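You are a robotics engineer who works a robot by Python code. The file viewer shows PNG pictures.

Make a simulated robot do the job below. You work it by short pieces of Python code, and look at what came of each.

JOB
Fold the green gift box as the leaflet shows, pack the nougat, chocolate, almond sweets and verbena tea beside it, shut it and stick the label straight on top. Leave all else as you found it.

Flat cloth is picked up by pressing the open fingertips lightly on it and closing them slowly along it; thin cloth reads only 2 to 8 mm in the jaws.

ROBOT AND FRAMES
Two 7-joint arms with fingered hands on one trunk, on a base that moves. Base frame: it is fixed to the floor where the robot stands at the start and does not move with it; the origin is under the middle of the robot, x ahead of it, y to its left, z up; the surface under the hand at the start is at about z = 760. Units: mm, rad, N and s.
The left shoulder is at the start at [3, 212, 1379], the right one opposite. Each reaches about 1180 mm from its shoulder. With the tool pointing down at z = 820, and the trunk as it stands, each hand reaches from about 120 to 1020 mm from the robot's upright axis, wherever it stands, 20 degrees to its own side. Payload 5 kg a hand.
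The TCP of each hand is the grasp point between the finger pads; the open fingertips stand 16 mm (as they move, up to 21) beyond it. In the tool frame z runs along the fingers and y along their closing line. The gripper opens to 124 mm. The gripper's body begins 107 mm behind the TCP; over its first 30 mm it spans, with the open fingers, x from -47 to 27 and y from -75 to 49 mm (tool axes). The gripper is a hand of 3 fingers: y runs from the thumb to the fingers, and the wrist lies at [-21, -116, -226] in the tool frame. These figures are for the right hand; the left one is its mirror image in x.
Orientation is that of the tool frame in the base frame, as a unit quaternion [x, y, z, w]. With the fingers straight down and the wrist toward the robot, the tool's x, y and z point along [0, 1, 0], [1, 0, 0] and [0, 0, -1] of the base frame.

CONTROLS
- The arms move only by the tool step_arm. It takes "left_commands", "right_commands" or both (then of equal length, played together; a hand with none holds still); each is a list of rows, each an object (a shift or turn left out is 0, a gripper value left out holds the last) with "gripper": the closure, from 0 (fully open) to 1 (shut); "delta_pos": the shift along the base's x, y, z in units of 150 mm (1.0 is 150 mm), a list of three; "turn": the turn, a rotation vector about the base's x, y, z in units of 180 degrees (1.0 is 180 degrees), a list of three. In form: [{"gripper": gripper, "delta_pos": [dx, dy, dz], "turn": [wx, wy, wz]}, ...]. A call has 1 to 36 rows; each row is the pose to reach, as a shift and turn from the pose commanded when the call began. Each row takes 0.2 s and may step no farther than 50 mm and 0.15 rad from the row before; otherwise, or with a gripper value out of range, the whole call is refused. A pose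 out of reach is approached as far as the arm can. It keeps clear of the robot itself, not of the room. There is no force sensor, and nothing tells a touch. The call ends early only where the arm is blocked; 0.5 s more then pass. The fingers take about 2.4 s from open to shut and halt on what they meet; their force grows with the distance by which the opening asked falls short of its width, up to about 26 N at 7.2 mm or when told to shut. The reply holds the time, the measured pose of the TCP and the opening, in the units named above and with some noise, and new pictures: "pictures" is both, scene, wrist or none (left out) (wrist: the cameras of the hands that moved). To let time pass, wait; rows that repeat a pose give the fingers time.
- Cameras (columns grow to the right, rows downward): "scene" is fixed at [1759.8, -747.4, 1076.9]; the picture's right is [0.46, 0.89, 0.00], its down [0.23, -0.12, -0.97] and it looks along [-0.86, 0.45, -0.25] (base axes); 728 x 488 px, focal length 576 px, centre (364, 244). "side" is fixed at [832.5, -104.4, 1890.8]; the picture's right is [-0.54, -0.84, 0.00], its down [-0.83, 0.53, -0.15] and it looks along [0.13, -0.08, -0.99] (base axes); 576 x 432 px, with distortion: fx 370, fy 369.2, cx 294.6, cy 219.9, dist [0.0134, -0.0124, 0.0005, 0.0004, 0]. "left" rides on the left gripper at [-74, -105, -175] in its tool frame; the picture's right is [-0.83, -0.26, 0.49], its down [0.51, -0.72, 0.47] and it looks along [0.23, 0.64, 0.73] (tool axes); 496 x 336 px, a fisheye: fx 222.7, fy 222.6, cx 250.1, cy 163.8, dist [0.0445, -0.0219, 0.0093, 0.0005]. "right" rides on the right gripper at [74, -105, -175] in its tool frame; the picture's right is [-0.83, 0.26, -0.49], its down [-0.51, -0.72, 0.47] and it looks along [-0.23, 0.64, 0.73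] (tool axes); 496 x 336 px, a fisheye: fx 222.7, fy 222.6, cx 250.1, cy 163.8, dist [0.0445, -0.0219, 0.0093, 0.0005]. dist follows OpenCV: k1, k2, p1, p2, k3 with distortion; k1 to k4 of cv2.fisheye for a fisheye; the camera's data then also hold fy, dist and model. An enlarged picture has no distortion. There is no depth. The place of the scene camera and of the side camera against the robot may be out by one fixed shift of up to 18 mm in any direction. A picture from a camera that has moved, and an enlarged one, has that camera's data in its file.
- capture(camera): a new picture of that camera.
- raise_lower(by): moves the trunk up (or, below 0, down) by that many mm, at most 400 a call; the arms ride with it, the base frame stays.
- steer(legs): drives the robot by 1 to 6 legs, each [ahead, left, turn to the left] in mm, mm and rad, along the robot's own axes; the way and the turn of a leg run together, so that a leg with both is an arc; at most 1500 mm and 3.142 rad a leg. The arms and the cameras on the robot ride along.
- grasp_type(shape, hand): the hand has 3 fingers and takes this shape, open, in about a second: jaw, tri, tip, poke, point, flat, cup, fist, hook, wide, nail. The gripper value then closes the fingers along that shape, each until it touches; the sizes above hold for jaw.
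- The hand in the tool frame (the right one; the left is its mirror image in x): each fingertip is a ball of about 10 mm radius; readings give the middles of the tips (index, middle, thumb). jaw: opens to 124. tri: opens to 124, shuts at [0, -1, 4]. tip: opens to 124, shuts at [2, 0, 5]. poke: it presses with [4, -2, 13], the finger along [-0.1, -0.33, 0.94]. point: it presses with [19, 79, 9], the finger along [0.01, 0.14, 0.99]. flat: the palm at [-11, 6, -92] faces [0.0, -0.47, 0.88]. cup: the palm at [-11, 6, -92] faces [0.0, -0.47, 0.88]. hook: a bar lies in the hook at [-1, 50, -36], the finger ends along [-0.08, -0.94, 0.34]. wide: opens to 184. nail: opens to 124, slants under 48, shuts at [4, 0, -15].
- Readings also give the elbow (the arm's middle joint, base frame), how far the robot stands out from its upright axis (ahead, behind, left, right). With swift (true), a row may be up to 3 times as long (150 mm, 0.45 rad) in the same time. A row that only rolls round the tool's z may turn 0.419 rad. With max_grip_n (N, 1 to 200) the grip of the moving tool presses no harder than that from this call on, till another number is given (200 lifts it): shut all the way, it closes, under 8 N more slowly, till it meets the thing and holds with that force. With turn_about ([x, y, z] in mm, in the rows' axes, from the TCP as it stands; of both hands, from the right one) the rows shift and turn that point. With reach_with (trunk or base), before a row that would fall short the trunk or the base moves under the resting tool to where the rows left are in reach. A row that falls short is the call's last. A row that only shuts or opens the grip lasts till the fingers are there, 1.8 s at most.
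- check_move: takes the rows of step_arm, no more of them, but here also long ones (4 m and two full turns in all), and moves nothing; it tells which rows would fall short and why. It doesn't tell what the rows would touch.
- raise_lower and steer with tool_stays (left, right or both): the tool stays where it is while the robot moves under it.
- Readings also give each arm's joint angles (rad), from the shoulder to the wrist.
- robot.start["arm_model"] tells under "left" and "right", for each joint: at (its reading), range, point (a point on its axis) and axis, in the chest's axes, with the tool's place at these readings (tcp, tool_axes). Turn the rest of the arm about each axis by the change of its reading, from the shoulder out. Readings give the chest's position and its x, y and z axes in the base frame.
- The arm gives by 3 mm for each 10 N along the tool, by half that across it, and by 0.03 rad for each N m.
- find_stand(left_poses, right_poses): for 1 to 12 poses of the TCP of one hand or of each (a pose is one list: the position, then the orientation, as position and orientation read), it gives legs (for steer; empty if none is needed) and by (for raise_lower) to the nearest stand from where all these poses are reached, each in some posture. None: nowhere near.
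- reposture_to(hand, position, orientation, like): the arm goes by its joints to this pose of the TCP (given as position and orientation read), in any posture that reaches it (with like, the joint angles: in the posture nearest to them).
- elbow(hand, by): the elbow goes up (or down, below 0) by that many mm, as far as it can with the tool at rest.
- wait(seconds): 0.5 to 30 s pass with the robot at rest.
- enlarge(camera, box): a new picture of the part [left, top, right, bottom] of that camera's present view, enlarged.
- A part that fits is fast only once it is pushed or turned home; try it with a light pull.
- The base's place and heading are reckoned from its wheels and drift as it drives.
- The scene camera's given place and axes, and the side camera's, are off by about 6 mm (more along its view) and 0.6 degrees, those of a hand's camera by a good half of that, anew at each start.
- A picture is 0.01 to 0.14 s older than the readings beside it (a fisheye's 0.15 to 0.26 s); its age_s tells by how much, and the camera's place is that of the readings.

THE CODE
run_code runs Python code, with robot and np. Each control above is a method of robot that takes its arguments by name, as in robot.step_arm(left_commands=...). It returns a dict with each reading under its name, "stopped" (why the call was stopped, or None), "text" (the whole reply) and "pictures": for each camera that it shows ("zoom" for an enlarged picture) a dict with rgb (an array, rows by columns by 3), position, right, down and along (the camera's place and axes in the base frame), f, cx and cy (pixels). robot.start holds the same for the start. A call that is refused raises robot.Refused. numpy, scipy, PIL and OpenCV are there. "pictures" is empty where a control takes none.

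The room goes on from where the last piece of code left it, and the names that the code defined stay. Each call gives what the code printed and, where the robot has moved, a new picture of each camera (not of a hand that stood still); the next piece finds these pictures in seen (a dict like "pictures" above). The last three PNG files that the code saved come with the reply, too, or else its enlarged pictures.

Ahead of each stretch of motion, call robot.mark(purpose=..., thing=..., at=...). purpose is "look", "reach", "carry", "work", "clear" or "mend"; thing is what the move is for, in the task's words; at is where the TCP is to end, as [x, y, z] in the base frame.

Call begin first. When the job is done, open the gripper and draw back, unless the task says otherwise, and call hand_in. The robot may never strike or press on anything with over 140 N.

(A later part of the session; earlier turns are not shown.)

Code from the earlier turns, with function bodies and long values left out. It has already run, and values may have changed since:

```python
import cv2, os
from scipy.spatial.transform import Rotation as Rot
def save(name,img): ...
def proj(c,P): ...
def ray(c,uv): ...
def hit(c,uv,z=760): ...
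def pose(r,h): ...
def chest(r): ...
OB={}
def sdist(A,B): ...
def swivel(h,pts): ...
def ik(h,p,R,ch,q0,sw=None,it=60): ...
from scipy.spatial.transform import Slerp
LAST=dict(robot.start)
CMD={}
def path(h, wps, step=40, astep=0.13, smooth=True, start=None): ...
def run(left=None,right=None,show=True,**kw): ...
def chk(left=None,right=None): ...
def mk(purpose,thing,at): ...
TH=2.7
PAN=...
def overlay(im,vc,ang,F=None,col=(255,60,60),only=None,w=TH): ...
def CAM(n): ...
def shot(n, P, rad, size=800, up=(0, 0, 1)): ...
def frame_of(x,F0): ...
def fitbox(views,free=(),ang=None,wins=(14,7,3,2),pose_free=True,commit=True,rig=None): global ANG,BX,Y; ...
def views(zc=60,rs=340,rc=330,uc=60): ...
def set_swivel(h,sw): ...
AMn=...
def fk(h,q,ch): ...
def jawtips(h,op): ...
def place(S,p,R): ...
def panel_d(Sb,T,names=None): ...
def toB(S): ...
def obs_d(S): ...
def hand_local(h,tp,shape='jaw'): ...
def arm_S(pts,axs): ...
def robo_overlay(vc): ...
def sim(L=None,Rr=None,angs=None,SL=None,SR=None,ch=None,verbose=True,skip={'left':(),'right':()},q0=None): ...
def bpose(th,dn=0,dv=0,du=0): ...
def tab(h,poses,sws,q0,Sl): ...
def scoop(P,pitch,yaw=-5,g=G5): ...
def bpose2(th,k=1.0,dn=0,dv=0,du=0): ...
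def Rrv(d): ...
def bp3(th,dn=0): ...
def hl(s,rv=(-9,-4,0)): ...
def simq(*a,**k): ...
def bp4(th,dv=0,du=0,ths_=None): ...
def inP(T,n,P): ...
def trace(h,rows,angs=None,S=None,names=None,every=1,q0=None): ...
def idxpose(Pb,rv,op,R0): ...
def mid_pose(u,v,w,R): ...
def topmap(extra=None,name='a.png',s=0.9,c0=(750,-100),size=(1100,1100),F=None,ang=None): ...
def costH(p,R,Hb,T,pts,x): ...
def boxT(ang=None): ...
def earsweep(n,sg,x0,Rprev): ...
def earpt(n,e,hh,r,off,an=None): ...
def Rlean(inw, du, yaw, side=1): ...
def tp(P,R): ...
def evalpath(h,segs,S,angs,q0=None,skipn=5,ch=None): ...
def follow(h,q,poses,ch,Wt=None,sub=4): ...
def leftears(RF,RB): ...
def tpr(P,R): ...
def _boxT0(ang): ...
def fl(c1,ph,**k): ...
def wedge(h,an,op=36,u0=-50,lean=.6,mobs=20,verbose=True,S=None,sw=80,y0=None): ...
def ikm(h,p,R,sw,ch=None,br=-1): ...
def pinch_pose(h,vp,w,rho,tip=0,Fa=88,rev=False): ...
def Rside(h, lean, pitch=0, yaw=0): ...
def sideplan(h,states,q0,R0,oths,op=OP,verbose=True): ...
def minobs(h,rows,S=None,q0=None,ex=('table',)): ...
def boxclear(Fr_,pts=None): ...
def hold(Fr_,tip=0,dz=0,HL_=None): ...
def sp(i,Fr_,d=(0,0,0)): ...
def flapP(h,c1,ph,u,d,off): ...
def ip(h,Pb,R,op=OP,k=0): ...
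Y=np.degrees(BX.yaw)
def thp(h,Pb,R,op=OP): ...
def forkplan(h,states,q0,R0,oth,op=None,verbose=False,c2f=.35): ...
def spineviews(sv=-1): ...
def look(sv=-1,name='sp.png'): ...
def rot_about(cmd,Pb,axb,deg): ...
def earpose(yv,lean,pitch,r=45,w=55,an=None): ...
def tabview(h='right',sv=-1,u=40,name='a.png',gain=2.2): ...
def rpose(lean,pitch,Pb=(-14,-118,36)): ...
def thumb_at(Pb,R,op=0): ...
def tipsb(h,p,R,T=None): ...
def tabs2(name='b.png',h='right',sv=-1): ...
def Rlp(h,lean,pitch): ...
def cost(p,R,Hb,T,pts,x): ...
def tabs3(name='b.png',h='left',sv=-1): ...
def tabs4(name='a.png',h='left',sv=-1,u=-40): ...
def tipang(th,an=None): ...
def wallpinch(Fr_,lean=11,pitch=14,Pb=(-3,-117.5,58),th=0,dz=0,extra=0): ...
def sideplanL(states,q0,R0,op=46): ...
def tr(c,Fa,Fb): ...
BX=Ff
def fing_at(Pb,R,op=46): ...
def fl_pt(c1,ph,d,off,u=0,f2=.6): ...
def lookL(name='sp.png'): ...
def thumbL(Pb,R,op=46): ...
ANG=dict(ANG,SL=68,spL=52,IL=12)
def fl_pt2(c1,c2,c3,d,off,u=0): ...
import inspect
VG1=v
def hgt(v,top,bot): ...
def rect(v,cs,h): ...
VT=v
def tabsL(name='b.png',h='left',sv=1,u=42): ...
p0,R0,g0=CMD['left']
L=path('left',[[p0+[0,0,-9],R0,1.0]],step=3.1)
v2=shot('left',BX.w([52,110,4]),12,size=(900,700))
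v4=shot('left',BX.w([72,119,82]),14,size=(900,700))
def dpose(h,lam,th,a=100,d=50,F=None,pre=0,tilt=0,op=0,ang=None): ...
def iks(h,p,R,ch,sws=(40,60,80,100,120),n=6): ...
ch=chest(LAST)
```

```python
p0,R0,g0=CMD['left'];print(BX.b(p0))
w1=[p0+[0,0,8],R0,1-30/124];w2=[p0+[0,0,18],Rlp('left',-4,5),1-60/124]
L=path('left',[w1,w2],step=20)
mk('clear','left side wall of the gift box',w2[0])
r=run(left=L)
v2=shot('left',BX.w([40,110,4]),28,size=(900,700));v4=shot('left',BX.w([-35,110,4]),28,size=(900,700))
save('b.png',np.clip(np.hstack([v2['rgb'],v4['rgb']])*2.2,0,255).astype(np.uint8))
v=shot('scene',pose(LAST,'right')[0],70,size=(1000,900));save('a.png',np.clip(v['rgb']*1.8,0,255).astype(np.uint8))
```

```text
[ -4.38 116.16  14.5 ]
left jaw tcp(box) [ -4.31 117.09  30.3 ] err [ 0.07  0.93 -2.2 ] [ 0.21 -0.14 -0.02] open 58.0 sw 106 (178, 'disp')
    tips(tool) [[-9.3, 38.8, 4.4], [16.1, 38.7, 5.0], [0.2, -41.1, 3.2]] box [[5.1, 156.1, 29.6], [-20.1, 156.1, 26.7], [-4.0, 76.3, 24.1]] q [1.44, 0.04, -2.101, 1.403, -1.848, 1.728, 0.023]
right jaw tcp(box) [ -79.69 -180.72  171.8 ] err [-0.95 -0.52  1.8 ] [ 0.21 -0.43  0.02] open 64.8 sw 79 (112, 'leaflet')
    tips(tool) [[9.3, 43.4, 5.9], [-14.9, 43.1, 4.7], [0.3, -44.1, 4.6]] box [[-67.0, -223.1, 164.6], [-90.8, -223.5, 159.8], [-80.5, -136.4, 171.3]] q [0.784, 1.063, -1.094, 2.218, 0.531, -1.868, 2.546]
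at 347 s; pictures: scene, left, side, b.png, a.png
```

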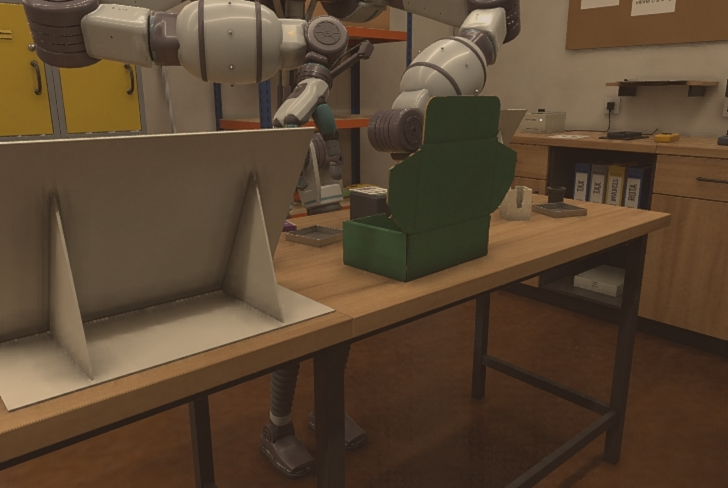

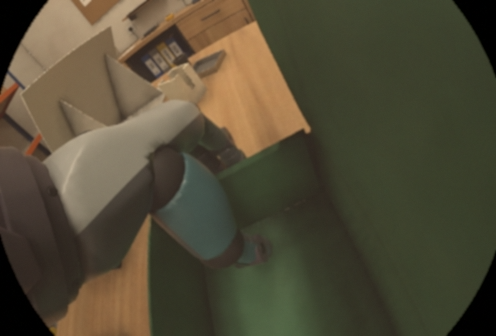

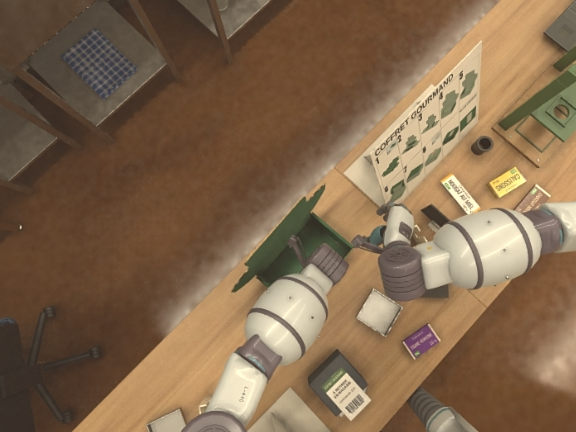

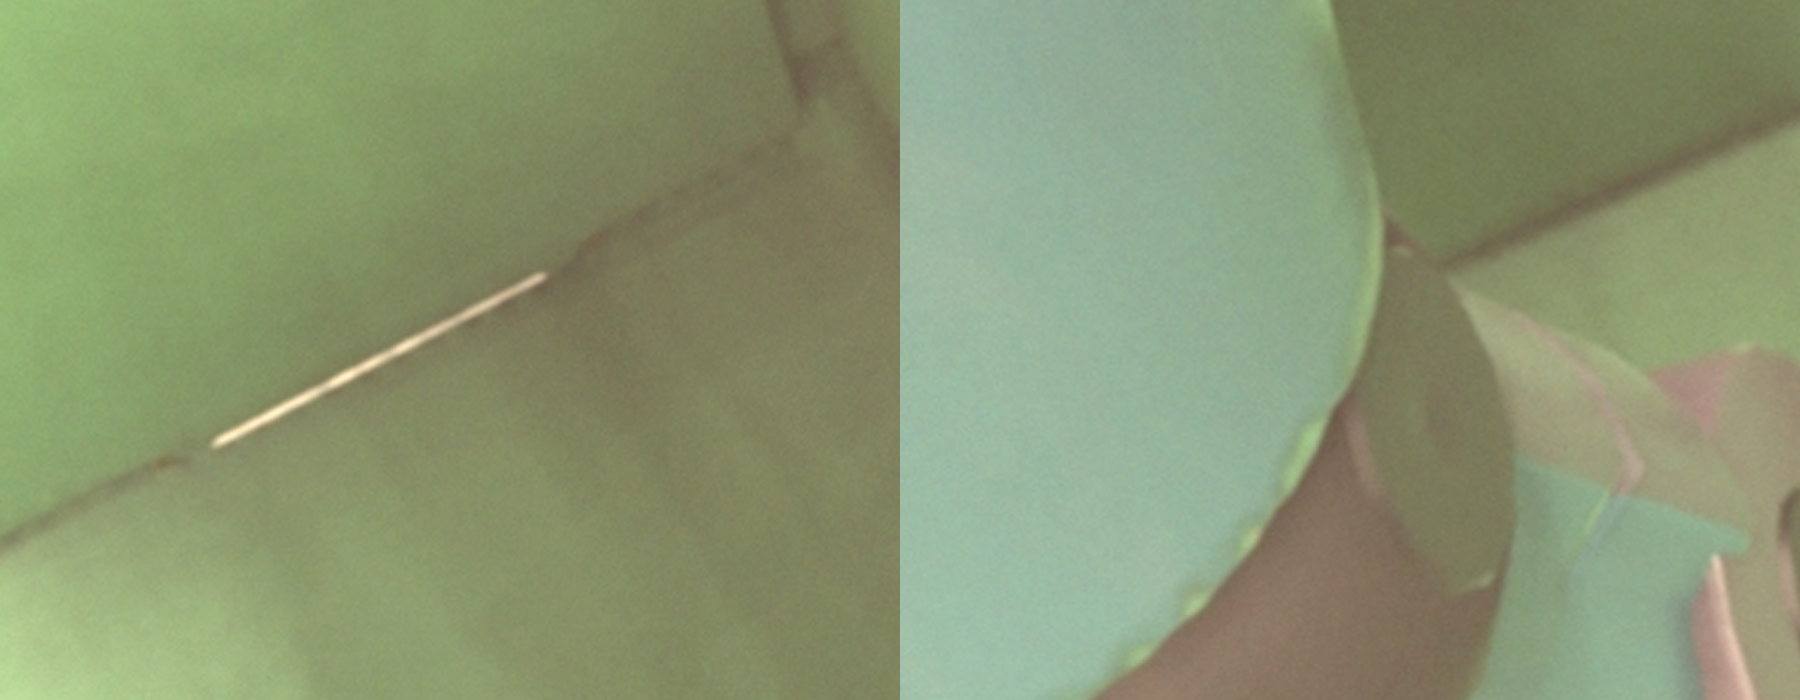

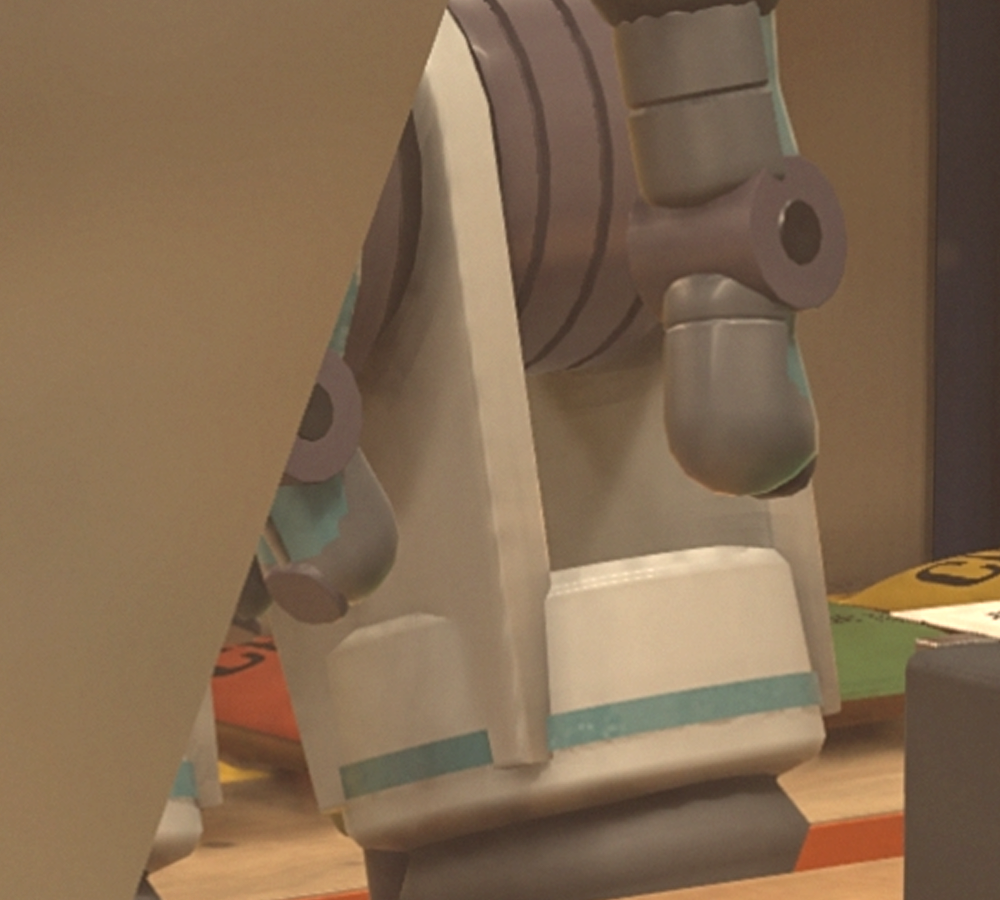

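```python
for op in(45,52,57,64,70):
    S=hand_local('right',jawtips('right',op));m=S[:,2]>-75
    print(op,'fing',(S[m,1]+S[m,3]).max().round(),'thumb',(S[m,1]-S[m,3]).min().round())
print('tis h',hgt(VT,(209,170),(207,148)),hgt(VT,(790,336),(777,308)))
rect(VT,[(209,170),(790,336),(673,664),(102,508)],11.5)
rect(VG1,[(455,27),(609,64),(486,594),(330,568)],12);rect(VG1,[(752,459),(1080,556),(1019,742),(692,653)],13.5)
VG3=shot('side',np.array([643,-820,770.]),95,size=(1000,800));save('a.png',VG3['rgb'])
VL=shot('side',np.array([500,-50,838.]),100,size=(1000,1000));save('b.png',VL['rgb'])
VL2=shot('scene',np.array([510,-50,825.]),90,size=(1400,800));save('c.png',np.clip(VL2['rgb']*1.5,0,255).astype(np.uint8))
```

```text
45 fing 75.0 thumb -63.0
52 fing 77.0 thumb -65.0
57 fing 78.0 thumb -66.0
64 fing 80.0 thumb -68.0
70 fing 82.0 thumb -69.0
tis h 11.181891440205163 14.056825907846815
[ 502.5 -309.6  770.8] [94.6 56.9 94.  57.2] [ -89.3 -179.4   90.9    1.3]
[ 791.8 -663.6  771.3] [ 44.5 139.   45.  139.4] [ -86.8 -176.1   93.7    3.7]
[ 747.  -808.2  772.8] [108.7  53.7 108.   53.5] [-91.3 178.8  88.5  -0.5]
at 347 s; pictures: a.png, b.png, c.png
```

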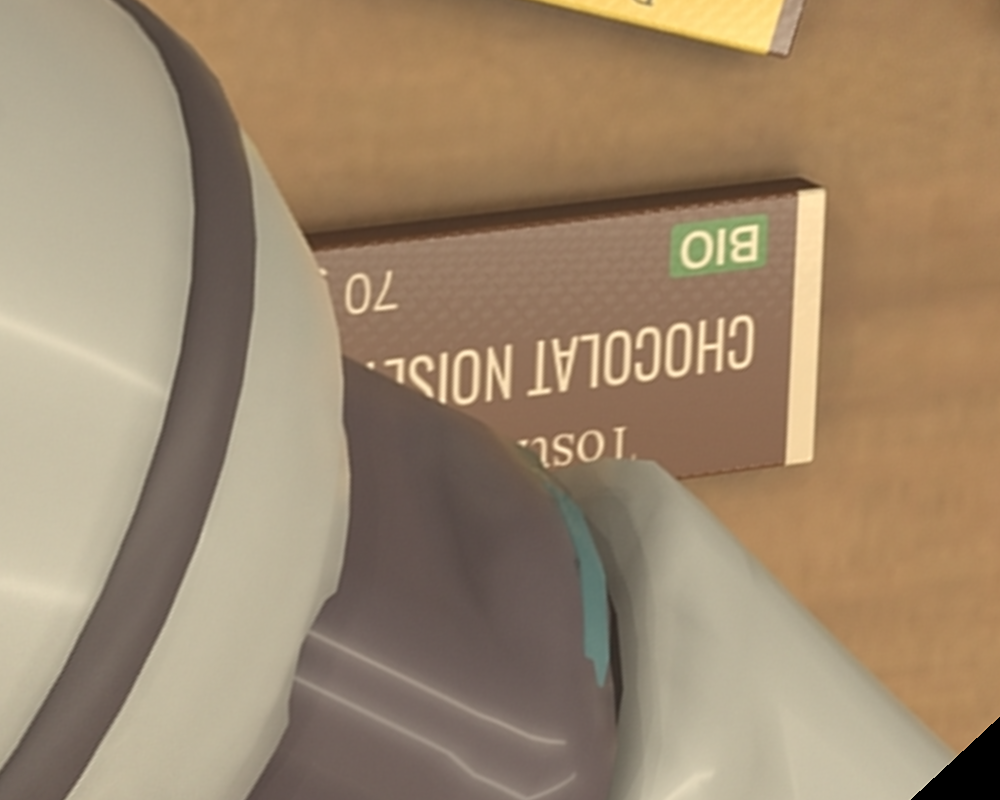

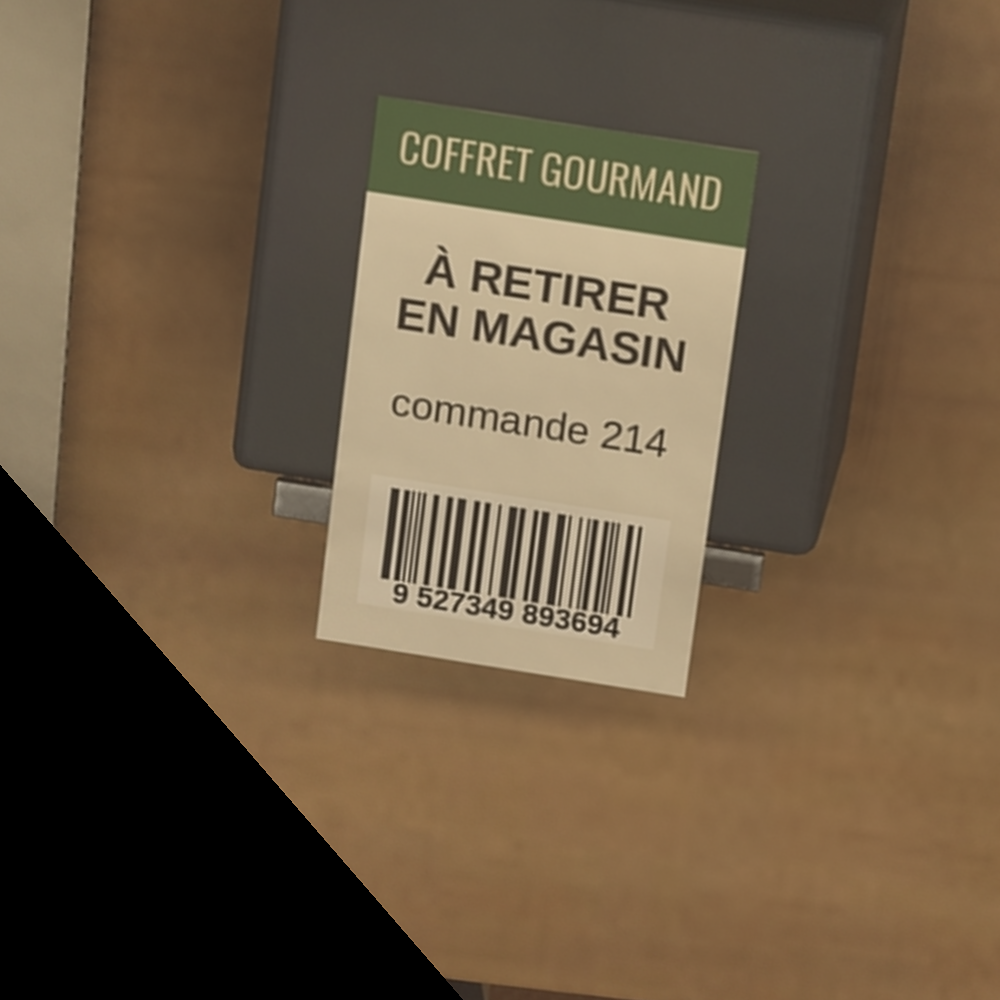

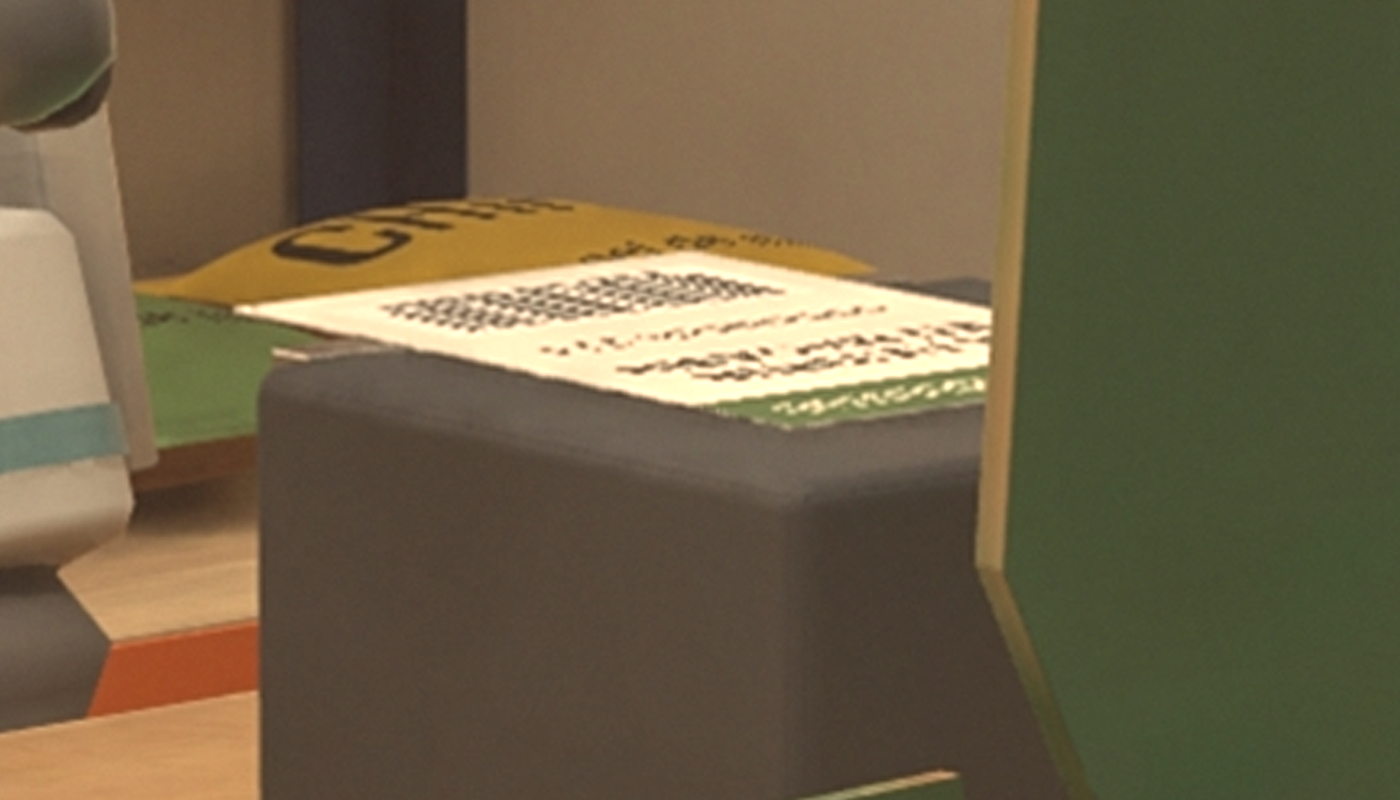

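```python
P=rect(VG3,[(826,188),(814,463),(680,478),(316,252)],9)
e=P[3]-P[0];e/=np.linalg.norm(e);Pl=hit(VG1,(617,871),768.3);print('len',np.linalg.norm(Pl-P[0]),np.degrees(np.arctan2(e[1],e[0])),'h',hgt(VG3,(826,188),(803,178)))
cc=(Pl+P[1])/2;print(cc)
GO={'nougat':dict(c=np.array([791.8,-663.6]),yaw=-86.3,w=45,l=139,h=12),'chocolate':dict(c=cc[:2],yaw=np.degrees(np.arctan2(e[1],e[0]))-90,w=56,l=132,h=9),
    'almond sweets':dict(c=np.array([747,-808.2]),yaw=-1.2,w=53.6,l=108,h=13.5),'verbena tea':dict(c=np.array([502.5,-309.6]),yaw=0.9,w=57,l=94,h=11.5)}
def Rdown(yaw):
    y=np.array([np.cos(np.radians(yaw)),np.sin(np.radians(yaw)),0]);z=np.array([0,0,-1.]);return np.c_[np.cross(y,z),y,z]
def dnat(h,lam,th,a=98,d=52,t=30,lag=0,op=0,F=None):
    F=F or BX;n='dL' if h=='left' else 'dR';sv=1 if h=='left' else -1
    R,tt=boxT(dict(ANG,lid=lam,dL=th,dR=th))[n];P=R@np.array([158+a,sv*(110+d),TH/2])+tt
    R=boxT(dict(ANG,lid=lam,dL=th-lag,dR=th-lag))[n][0]
    y=-R[:,2];z=-R[:,0]*np.cos(np.radians(t))-sv*R[:,1]*np.sin(np.radians(t));Rt=F.R@np.c_[np.cross(y,z),y,z];return [F.w(P)-Rt[:,2]*4,Rt,1-op/124]
def tnat(lam,ph,d=52,v=0,lead=0,op=0,roll=0):
    R,tt=boxT(dict(ANG,lid=lam,tuck=ph))['tuck'];P=R@np.array([308+d,v,TH/2])+tt
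    R=boxT(dict(ANG,lid=lam,tuck=ph+lead))['tuck'][0];y=-R[:,2];z=-R[:,0]*np.cos(np.radians(roll))+R[:,1]*np.sin(np.radians(roll));Rt=BX.R@np.c_[np.cross(y,z),y,z];return [BX.w(P)-Rt[:,2]*4,Rt,1-op/124]
def chs(ah,lf,turn=0):
    c,R=chest(LAST);x,y,hd=LAST['robot x, y, heading'];o=np.array([x,y,0]);Rz=Rot.from_euler('z',turn).as_matrix()
    return o+Rot.from_euler('z',hd).as_matrix()@[ah,lf,0]+Rz@(c-o),Rz@R
tests={'right':[(n,[np.r_[g['c'],776],Rdown(g['yaw'])]) for n,g in GO.items()]+[('place',[BX.w([-3,0,19]),Rdown(Y)]),('T0',tnat(0,0)),('T45',tnat(45,0)),('T95',tnat(-5,95,lead=-10)),('D0',dnat('right',0,0)),('D50',dnat('right',0,50)),('Dlow',dnat('right',25,96,lag=50))],
 'left':[('D0',dnat('left',0,0)),('D50',dnat('left',0,50)),('Dlow',dnat('left',25,96,lag=50))]}
for ah,lf in[(0,0),(-70,-140)]:
    ch=chs(ah,lf);print('stand',ah,lf)
    for h in tests:
        for n,p in tests[h]:
            s=''
            for sw in(45,70,95):
                q,e=ik(h,p[0],p[1],ch,[0.8,0.8,-1.1,1.8,0.5,-1.4,0.5],sw)
                S=arm_S(*fk(h,q,ch)[2:]);od=obs_d(S)
                s+=' | sw%d e%.0f q4 %.1f q5 %.1f q6 %.1f q7 %.1f ob %.0f'%(sw,e,q[3],q[4],q[5],q[6],od.min())
            print(h[0],n[:6],s)
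```

```text
[ 658.2 -854.   768.3] [ 55.8  30.7  97.9 112. ] [-164.8  103.6   71.4  -74.6]
len 132.07184186238177 105.43339786585666 h 8.391268153723104
[ 650.2  -824.74  768.3 ]
stand 0 0
r nougat  | sw45 e0 q4 1.9 q5 -0.1 q6 -1.7 q7 1.6 ob 56 | sw70 e0 q4 1.9 q5 0.2 q6 -1.7 q7 2.0 ob 72 | sw95 e0 q4 1.9 q5 0.5 q6 -1.6 q7 2.3 ob 72
r chocol  | sw45 e0 q4 1.6 q5 1.1 q6 -1.3 q7 -1.0 ob 116 | sw70 e0 q4 1.6 q5 1.4 q6 -0.9 q7 -0.9 ob 116 | sw95 e0 q4 1.6 q5 1.7 q6 -0.6 q7 -0.8 ob 116
r almond  | sw45 e0 q4 1.6 q5 0.9 q6 -1.1 q7 -0.5 ob 72 | sw70 e0 q4 1.6 q5 1.1 q6 -0.8 q7 -0.3 ob 72 | sw95 e0 q4 1.6 q5 1.2 q6 -0.5 q7 -0.0 ob 72
r verben  | sw45 e0 q4 2.4 q5 -0.5 q6 -1.1 q7 1.2 ob 160 | sw70 e0 q4 2.4 q5 -0.5 q6 -1.3 q7 1.6 ob 160 | sw95 e0 q4 2.4 q5 -0.5 q6 -1.5 q7 2.0 ob 160
r place  | sw45 e0 q4 1.9 q5 0.2 q6 -1.2 q7 0.7 ob 80 | sw70 e0 q4 1.9 q5 0.2 q6 -1.1 q7 1.1 ob 116 | sw95 e0 q4 1.9 q5 0.3 q6 -1.0 q7 1.5 ob 158
r T0  | sw45 e0 q4 1.9 q5 0.5 q6 -1.7 q7 0.7 ob 173 | sw70 e0 q4 1.9 q5 0.8 q6 -1.4 q7 1.0 ob 212 | sw95 e0 q4 1.9 q5 0.9 q6 -1.2 q7 1.2 ob 254
r T45  | sw45 e0 q4 2.4 q5 -0.5 q6 -0.9 q7 1.1 ob 133 | sw70 e0 q4 2.4 q5 -0.6 q6 -1.2 q7 1.5 ob 187 | sw95 e0 q4 2.4 q5 -0.6 q6 -1.4 q7 1.8 ob 229
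r T95  | sw45 e0 q4 1.9 q5 -1.7 q6 -0.8 q7 2.0 ob 62 | sw70 e0 q4 1.9 q5 -1.5 q6 -1.1 q7 2.0 ob 79 | sw95 e0 q4 1.9 q5 -1.3 q6 -1.5 q7 2.1 ob 91
r D0  | sw45 e0 q4 1.7 q5 1.1 q6 -1.2 q7 0.3 ob 36 | sw70 e0 q4 1.7 q5 1.3 q6 -0.9 q7 0.5 ob 36 | sw95 e0 q4 1.7 q5 1.5 q6 -0.5 q7 0.6 ob 36
r D50  | sw45 e0 q4 2.1 q5 0.2 q6 -1.4 q7 1.5 ob 104 | sw70 e0 q4 2.1 q5 0.3 q6 -1.3 q7 1.9 ob 157 | sw95 e0 q4 2.1 q5 0.4 q6 -1.2 q7 2.3 ob 157
r Dlow  | sw45 e0 q4 2.2 q5 -0.3 q6 -0.8 q7 1.8 ob 102 | sw70 e0 q4 2.2 q5 -0.4 q6 -1.0 q7 2.2 ob 133 | sw95 e0 q4 2.2 q5 -0.4 q6 -1.2 q7 2.6 ob 145
l D0  | sw45 e0 q4 1.9 q5 0.6 q6 -1.2 q7 1.1 ob -26 | sw70 e0 q4 1.9 q5 0.6 q6 -0.9 q7 1.4 ob 55 | sw95 e0 q4 1.9 q5 0.6 q6 -0.7 q7 1.8 ob 147
l D50  | sw45 e0 q4 2.0 q5 -0.0 q6 -1.8 q7 2.0 ob -37 | sw70 e0 q4 2.0 q5 0.3 q6 -1.8 q7 2.4 ob 54 | sw95 e0 q4 2.0 q5 0.5 q6 -1.6 q7 2.8 ob 131
l Dlow  | sw45 e0 q4 2.0 q5 -0.6 q6 -1.6 q7 2.3 ob -60 | sw70 e0 q4 2.0 q5 -0.3 q6 -1.8 q7 2.6 ob -41 | sw95 e3 q4 2.0 q5 -0.0 q6 -1.9 q7 3.0 ob 23
stand -70 -140
r nougat  | sw45 e0 q4 1.9 q5 -0.0 q6 -1.9 q7 1.9 ob 61 | sw70 e0 q4 1.9 q5 0.3 q6 -1.9 q7 2.3 ob 72 | sw95 e0 q4 1.9 q5 0.7 q6 -1.7 q7 2.6 ob 72
r chocol  | sw45 e0 q4 1.9 q5 1.0 q6 -1.2 q7 -0.7 ob 116 | sw70 e0 q4 1.9 q5 1.1 q6 -0.8 q7 -0.4 ob 116 | sw95 e0 q4 1.9 q5 1.1 q6 -0.5 q7 -0.2 ob 116
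r almond  | sw45 e0 q4 1.9 q5 0.7 q6 -1.0 q7 -0.1 ob 72 | sw70 e0 q4 1.9 q5 0.7 q6 -0.8 q7 0.2 ob 72 | sw95 e0 q4 1.9 q5 0.6 q6 -0.6 q7 0.7 ob 72
r verben  | sw45 e0 q4 2.3 q5 -0.3 q6 -1.7 q7 1.8 ob 111 | sw70 e0 q4 2.3 q5 -0.1 q6 -1.8 q7 2.2 ob 133 | sw95 e0 q4 2.3 q5 0.2 q6 -1.8 q7 2.6 ob 160
r place  | sw45 e0 q4 1.7 q5 0.1 q6 -1.2 q7 0.9 ob 84 | sw70 e0 q4 1.7 q5 0.3 q6 -1.2 q7 1.3 ob 118 | sw95 e0 q4 1.7 q5 0.4 q6 -1.1 q7 1.6 ob 156
r T0  | sw45 e0 q4 1.7 q5 0.5 q6 -1.6 q7 0.8 ob 192 | sw70 e0 q4 1.7 q5 0.7 q6 -1.4 q7 1.0 ob 209 | sw95 e0 q4 1.7 q5 1.0 q6 -1.2 q7 1.3 ob 250
r T45  | sw45 e0 q4 2.2 q5 -0.6 q6 -1.2 q7 1.2 ob 99 | sw70 e0 q4 2.2 q5 -0.5 q6 -1.4 q7 1.5 ob 189 | sw95 e0 q4 2.2 q5 -0.3 q6 -1.6 q7 1.9 ob 228
r T95  | sw45 e0 q4 1.7 q5 -1.5 q6 -1.0 q7 1.9 ob 59 | sw70 e0 q4 1.7 q5 -1.3 q6 -1.3 q7 1.9 ob 68 | sw95 e0 q4 1.7 q5 -1.0 q6 -1.6 q7 2.1 ob 90
r D0  | sw45 e0 q4 1.6 q5 0.9 q6 -1.1 q7 0.5 ob 36 | sw70 e0 q4 1.6 q5 1.1 q6 -0.8 q7 0.7 ob 36 | sw95 e0 q4 1.6 q5 1.3 q6 -0.5 q7 0.9 ob 36
r D50  | sw45 e0 q4 1.9 q5 0.1 q6 -1.5 q7 1.7 ob 123 | sw70 e0 q4 1.9 q5 0.3 q6 -1.4 q7 2.1 ob 157 | sw95 e0 q4 1.9 q5 0.5 q6 -1.3 q7 2.4 ob 157
r Dlow  | sw45 e0 q4 2.0 q5 -0.4 q6 -1.1 q7 2.0 ob 79 | sw70 e0 q4 2.0 q5 -0.4 q6 -1.3 q7 2.4 ob 124 | sw95 e0 q4 2.0 q5 -0.2 q6 -1.4 q7 2.8 ob 145
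l D0  | sw45 e0 q4 1.7 q5 0.8 q6 -1.1 q7 0.7 ob -14 | sw70 e0 q4 1.7 q5 0.9 q6 -0.8 q7 1.0 ob 54 | sw95 e0 q4 1.7 q5 1.0 q6 -0.6 q7 1.3 ob 117
l D50  | sw45 e0 q4 1.9 q5 0.1 q6 -1.6 q7 1.8 ob -22 | sw70 e0 q4 1.9 q5 0.3 q6 -1.5 q7 2.2 ob 44 | sw95 e0 q4 1.9 q5 0.5 q6 -1.4 q7 2.5 ob 106
l Dlow  | sw45 e0 q4 2.0 q5 -0.5 q6 -1.3 q7 2.1 ob -2 | sw70 e0 q4 2.0 q5 -0.4 q6 -1.5 q7 2.5 ob -34 | sw95 e0 q4 2.0 q5 -0.2 q6 -1.6 q7 2.8 ob -5
at 347 s; pictures: none, as the robot has not moved
```

```python
g=1-58/124
Rpk=dnat('left',0,0)[1]
L=path('left',[[BX.w([-6,119,75]),Rlp('left',3,6),g],[BX.w([-12,128,125]),Rlp('left',10,8),g],[BX.w([-10,200,185]),Slerp([0,1],Rot.from_matrix([Rlp('left',10,8),Rpk]))(.55).as_matrix(),1-46/124],[BX.w([10,262,215]),Rpk,1-36/124]],step=38)
def gpose(n,w,op,pit=-1.2):
    G=GO[n];R=Rdown(G['yaw'])@Rot.from_euler('x',np.radians(pit)).as_matrix();return [np.r_[G['c'],759.3+w]+R[:,0]*2,R,1-op/124]
t=gpose('nougat',15,69);print(tipsb('right',t[0],t[1],jawtips('right',69))[:,2])
pre=gpose('nougat',75,69)
Rr=path('right',[[np.array([795,-480,925.]),Slerp([0,1],Rot.from_matrix([CMD['right'][1],pre[1]]))(.6).as_matrix(),None],[np.array([790,-635,895.]),pre[1],pre[2]],pre],step=38)
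print(len(L),len(Rr))
q=sim(L,Rr+path('right',[t],start=pre));chk(L,Rr)
```

```text
[11.42 10.93 11.07]
15 10
left obs (71, 0, 8, 'table') box (24, 0, 16, 'IL') ikerr 0.0 lim 0.06 |q6|min 0.56 sw end 120 q [ 1.93  0.89 -2.41  2.14 -2.8   0.56 -0.86]
right obs (21, 11, 16, 'table') box (89, 0, 16, 'SR') ikerr 0.0 lim 0.12 |q6|min 1.46 sw end 112 q [ 0.54  1.37 -1.17  1.86  0.64 -1.46  2.52]
between 76 at 0 of 15
check: every row is in reach
left fingertips at the last pose, as now bent (base frame): [[847.0, 108.0, 971.0], [839.0, 128.0, 958.0], [768.0, 92.0, 974.0]]
right fingertips at the last pose, as now bent (base frame): [[806.0, -706.0, 832.0], [782.0, -708.0, 832.0], [791.0, -620.0, 831.0]]
at 347 s; pictures: scene, side
```

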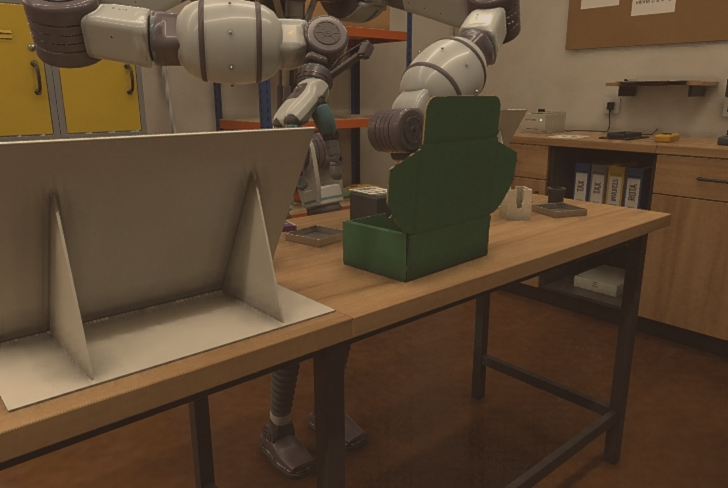

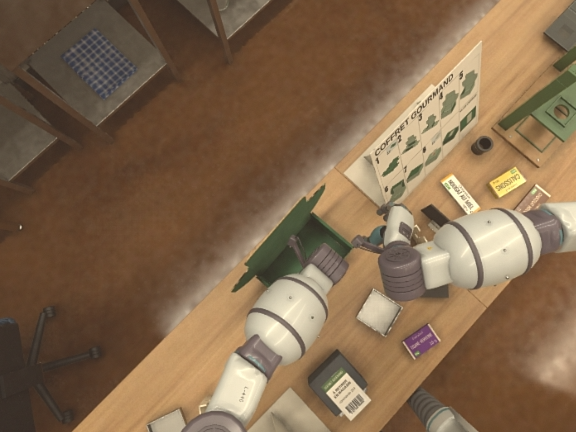

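```python
def dgrip(h,lam,th,tilt=0,t=12,a=102,d=52,op=0,lag=0,back=0,F=None,ang=None):
    F=F or BX;n='dL' if h=='left' else 'dR';sv=1 if h=='left' else -1;A0=ang or ANG
    R,tt=boxT(dict(A0,lid=lam,dL=th,dR=th))[n];P=R@np.array([158+a,sv*(110+d),TH/2])+tt
    R=boxT(dict(A0,lid=lam,dL=th-lag,dR=th-lag))[n][0]
    y=-R[:,2];z=-R[:,0]*np.cos(np.radians(t))-sv*R[:,1]*np.sin(np.radians(t));c,s=np.cos(np.radians(tilt)),np.sin(np.radians(tilt))
    y,z=c*y+s*z,c*z-s*y;Rt=F.R@np.c_[np.cross(y,z),y,z];return [F.w(P)-Rt[:,2]*(4+back),Rt,1-op/124]
def seqcheck(states,q0,tk=65,**kw):
    ch=chest(LAST);q=dict(q0)
    for lam,th,tilt,t in states:
        an=dict(ANG,lid=lam,dL=th,dR=th,tuck=tk);T=boxT(an);SS={};s='lam %d th %d tilt %d'%(lam,th,tilt)
        for h in('left','right'):
            p,R,g=dgrip(h,lam,th,tilt,t,**kw);q[h]=follow(h,q[h],[(p,R)],ch,sub=8)[0];pp,RR,pts,axs=fk(h,q[h],ch)
            op=22.7/np.cos(np.radians(tilt))-20;S=np.vstack([place(hand_local(h,jawtips(h,op)),p,R),arm_S(pts,axs)]);SS[h]=S
            od=obs_d(S);j=np.unravel_index(np.argmin(od),od.shape);pd=panel_d(toB(S),T);pd['dL' if h=='left' else 'dR'][[0,1,8,9,16,17]]=99;pa=np.array(list(pd.values()));k=np.unravel_index(np.argmin(pa),pa.shape)
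            s+=' | %s e%.0f sw%.0f q5-7 %s ob %.0f %s box %.0f s%d %s'%(h[0],np.linalg.norm(pp-p),swivel(h,pts),q[h][4:].round(1),od[j],list(OB)[j[0]],pa[k],k[1],list(pd)[k[0]])
        print(s,'| btw %.0f'%sdist(SS['left'],SS['right']))
    return q
ch=chest(LAST)
q0={'left':ik('left',*dgrip('left',0,0)[:2],ch,[1.9,.8,-2.3,2,-2.5,.8,-1],105)[0],'right':ik('right',*dgrip('right',0,0)[:2],ch,[.8,.8,-1.1,1.8,.8,-1.2,.6],75)[0]}
ST=[(0,0,0,12),(0,15,0,12),(0,30,5,12),(0,45,12,12),(0,60,20,12),(0,80,30,12),(0,96,36,12),(15,96,36,12),(30,96,36,12),(45,96,36,12),(54,96,36,12)]
seqcheck(ST,q0)
```

```text
lam 0 th 0 tilt 0 | l e0 sw105 q5-7 [-2.4  1.  -1.4] ob 169 table box 8 s18 dL | r e0 sw75 q5-7 [ 1.  -1.   0.7] ob 70 leaflet box 8 s18 dR | btw 216
lam 0 th 15 tilt 0 | l e0 sw103 q5-7 [-2.4  1.2 -1.1] ob 170 table box 8 s18 dL | r e0 sw74 q5-7 [ 0.7 -1.1  1.1] ob 81 leaflet box 8 s18 dR | btw 156
lam 0 th 30 tilt 5 | l e0 sw100 q5-7 [-2.3  1.4 -0.9] ob 170 table box 6 s18 dL | r e0 sw71 q5-7 [ 0.7 -1.3  1.3] ob 80 leaflet box 6 s18 dR | btw 118
lam 0 th 45 tilt 12 | l e0 sw97 q5-7 [-2.2  1.4 -0.8] ob 170 table box 4 s18 dL | r e0 sw68 q5-7 [ 0.7 -1.5  1.5] ob 69 leaflet box 4 s18 dR | btw 110
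lam 0 th 60 tilt 20 | l e0 sw94 q5-7 [-2.1  1.5 -0.6] ob 169 table box 2 s18 dL | r e0 sw65 q5-7 [ 0.8 -1.6  1.7] ob 62 leaflet box 2 s18 dR | btw 131
lam 0 th 80 tilt 30 | l e0 sw89 q5-7 [-2.   1.5 -0.3] ob 167 table box -0 s18 dL | r e0 sw61 q5-7 [ 0.9 -1.7  2. ] ob 65 leaflet box -0 s18 dR | btw 176
lam 0 th 96 tilt 36 | l e0 sw86 q5-7 [-2.   1.5 -0. ] ob 164 table box -4 s20 tuck | r e0 sw57 q5-7 [ 0.9 -1.7  2.3] ob 81 leaflet box -4 s20 tuck | btw 159
lam 15 th 96 tilt 36 | l e0 sw87 q5-7 [-2.4  1.5  0.2] ob 127 lstand box -4 s20 tuck | r e0 sw62 q5-7 [ 0.7 -1.5  2.4] ob 83 leaflet box -4 s20 tuck | btw 163
lam 30 th 96 tilt 36 | l e0 sw88 q5-7 [-2.7  1.6  0.4] ob 53 lstand box -4 s20 tuck | r e0 sw67 q5-7 [ 0.4 -1.2  2.5] ob 88 leaflet box -4 s20 tuck | btw 162
lam 45 th 96 tilt 36 | l e0 sw119 q5-7 [-2.8  1.6  1. ] ob 48 lstand box -4 s20 tuck | r e0 sw67 q5-7 [-0.1 -0.9  2.7] ob 84 rcup box -4 s20 tuck | btw 153
lam 54 th 96 tilt 36 | l e4 sw127 q5-7 [-2.8  1.7  1.2] ob 46 lstand box -5 s8 IL | r e0 sw63 q5-7 [-0.3 -0.7  2.8] ob 62 rcup box -6 s8 IR | btw 144
at 347 s; pictures: none, as the robot has not moved
```

```python
Rpk=dgrip('left',0,0,t=18)[1];Rm=Rlp('left',10,8)
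L=path('left',[[BX.w([-6,119,75]),Rlp('left',3,6),g],[BX.w([-10,128,125]),Rm,g],[BX.w([5,175,195]),Slerp([0,1],Rot.from_matrix([Rm,Rpk]))(.55).as_matrix(),1-46/124],[BX.w([50,200,250]),Rpk,1-36/124]],step=38)
Rr=path('right',[[np.array([795,-480,925.]),Slerp([0,1],Rot.from_matrix([CMD['right'][1],pre[1]]))(.6).as_matrix(),None],[np.array([790,-635,895.]),pre[1],pre[2]],pre],step=28)
print(len(L),len(Rr));q=sim(L,Rr)
mk('reach','nougat',t[0])
r=run(left=L,right=Rr)
def gbox(n,c=None,z0=759.3,yaw=None):
    G=GO[n];R=Rdown(G['yaw'] if yaw is None else yaw);c=G['c'] if c is None else c
    return np.array([np.r_[c[:2],z0+k*G['h']]+R[:,0]*a*G['l']/2+R[:,1]*b*G['w']/2 for k in(1,0) for a,b in((1,1),(1,-1),(-1,-1),(-1,1))])
def gview(n,cam='right',rad=95,size=(1200,900),gain=1.3,**kw):
    C=gbox(n,**kw);v=shot(cam,C[:4].mean(0),rad,size=size);im=np.clip(v['rgb']*gain,0,255).astype(np.uint8);uv=proj(v,C)
    for k in(0,4): cv2.polylines(im,[(uv[k:k+4]*16).astype(np.int32)],True,(255,0,0) if k==0 else (0,120,255),1,cv2.LINE_AA,4)
    return v,im
VR,im=gview('nougat');save('a.png',im)
```

```text
15 14
left obs (71, 0, 8, 'table') box (24, 0, 16, 'IL') ikerr 0.0 lim 0.27 |q6|min 0.76 sw end 119 q [ 1.98  0.67 -2.3   2.07 -2.43  0.76 -1.1 ]
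right obs (40, 13, 18, 'div') box (85, 0, 16, 'SR') ikerr 0.0 lim 0.12 |q6|min 1.51 sw end 111 q [ 0.57  1.46 -1.14  1.96  0.7  -1.51  2.5 ]
between 71 at 0 of 15
left jaw tcp(box) [ 49.5  200.02 248.4 ] err [-0.5   0.02 -1.6 ] [-0.22 -0.17 -0.16] open 36.0 sw 113 (203, 'lstand')
    tips(tool) [[-8.0, 28.4, 5.2], [15.2, 28.0, 4.8], [0.3, -29.4, 4.4]] box [[77.7, 190.7, 244.1], [76.9, 212.9, 237.3], [19.9, 199.0, 246.1]] q [1.876, 0.73, -2.168, 2.072, -2.412, 0.827, -1.208]
right jaw tcp(box) [-230.26 -468.53   75.9 ] err [-1.78 -0.01  0.9 ] [ 0.16 -0.48 -0.03] open 68.0 sw 111 (76, 'div')
    tips(tool) [[9.3, 43.4, 5.9], [-14.2, 43.5, 4.4], [0.3, -44.6, 3.9]] box [[-231.3, -513.0, 70.8], [-254.2, -507.6, 72.1], [-219.6, -425.3, 71.3]] q [0.527, 1.464, -1.096, 1.967, 0.703, -1.499, 2.501]
at 351 s; pictures: scene, right, left, side, a.png
```

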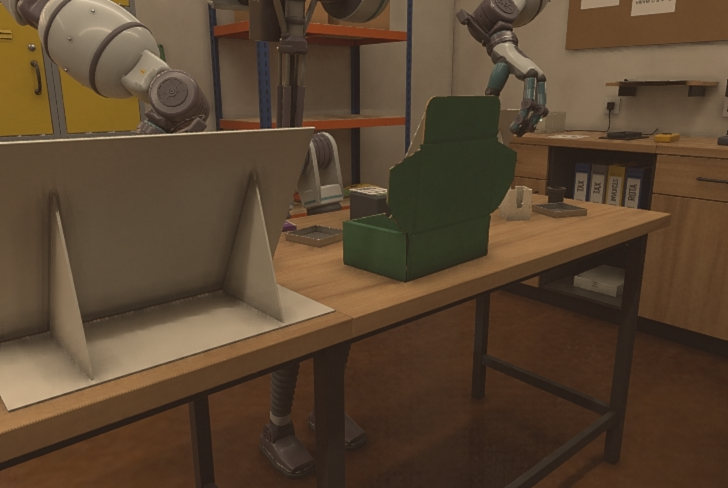

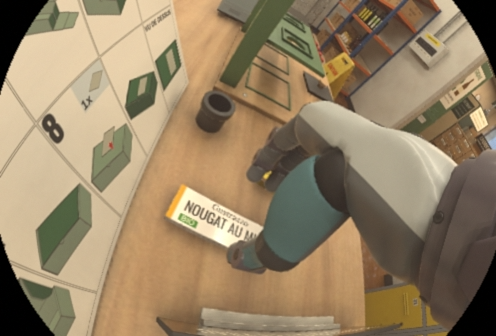

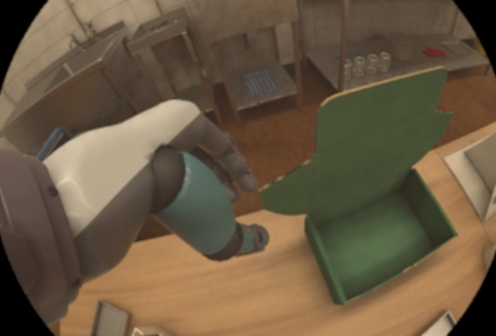

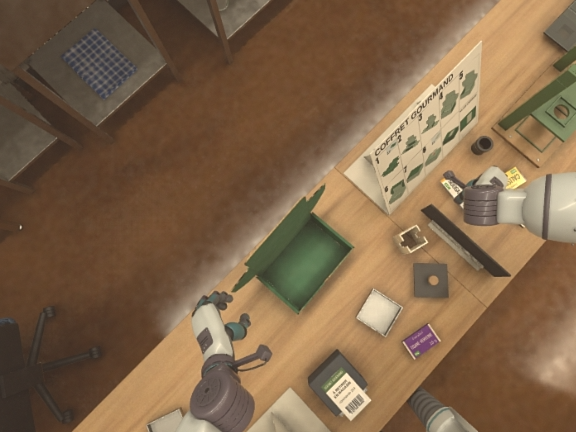

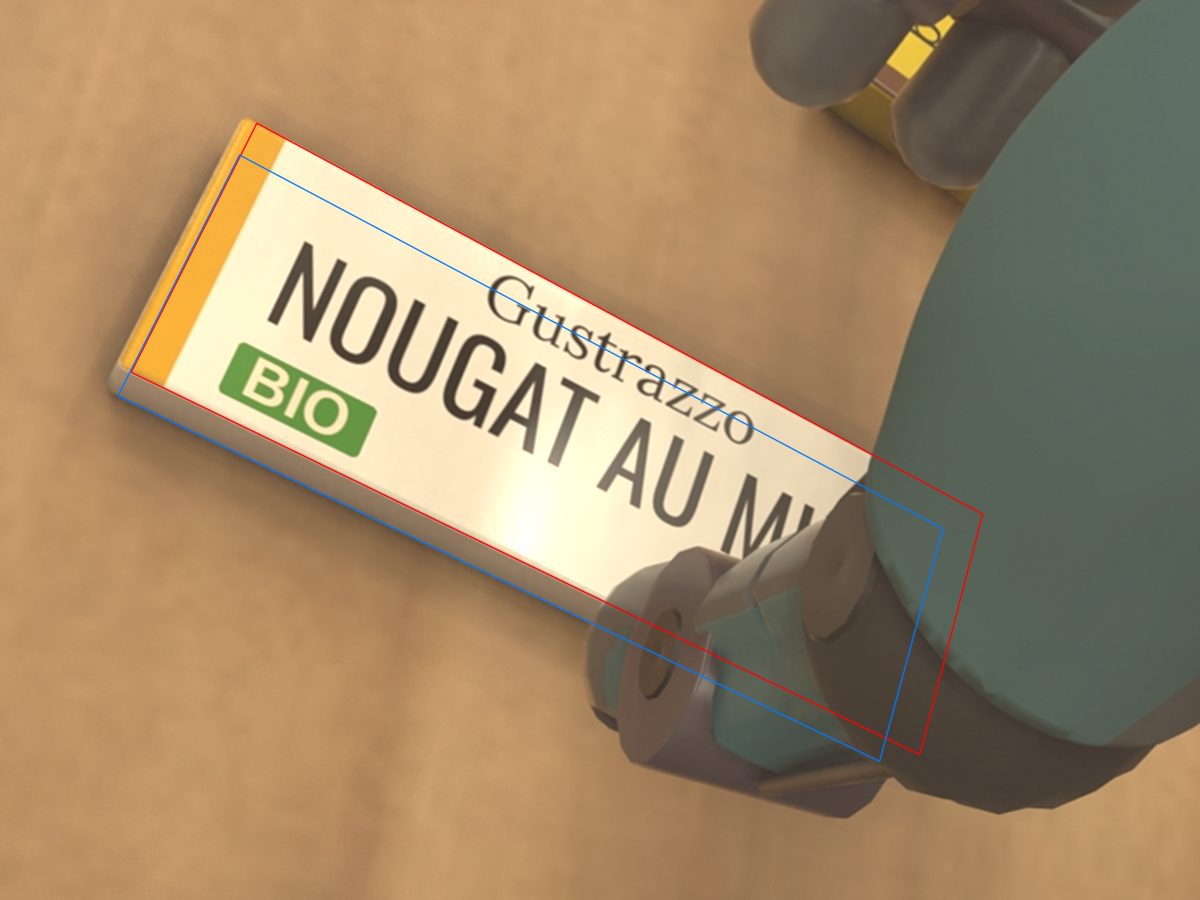

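```python
c=CAM('right')
def rshot(cam,uv,half,size):
    c=CAM(cam);return shot(cam,c['position']+ray(c,uv)*300,300*np.tan(np.radians(half)),size=size)
v=rshot('right',(115,120),33,(1400,1100));save('a.png',v['rgb'])
V=views();F,A=fitbox(V,['B','F','lid'],ang=dict(ANG,F=89));save('b.png',V[0]['rgb'][350:1000,200:1200])
v=shot('left',BX.w([0,0,60]),170,size=(1200,1000));save('c.png',overlay(np.clip(v['rgb']*1.5,0,255).astype(np.uint8),v,ANG,BX,only=['lid','F','dL','dR','tuck']))
```

```text
fit [-0.43  1.74 -0.13] {'B': 86.0, 'F': 89.6, 'lid': 0.5} med res 0.51 {'F': 34, 'B': 3, 'lid': 5, 'tuck': 51, 'eFL': 4, 'dL': 48, 'SL': 20, 'spL': 21, 'eBR': 1, 'eFR': 6, 'dR': 45, 'SR': 33, 'spR': 23, 'IR': 2}
at 351 s; pictures: a.png, b.png, c.png
```

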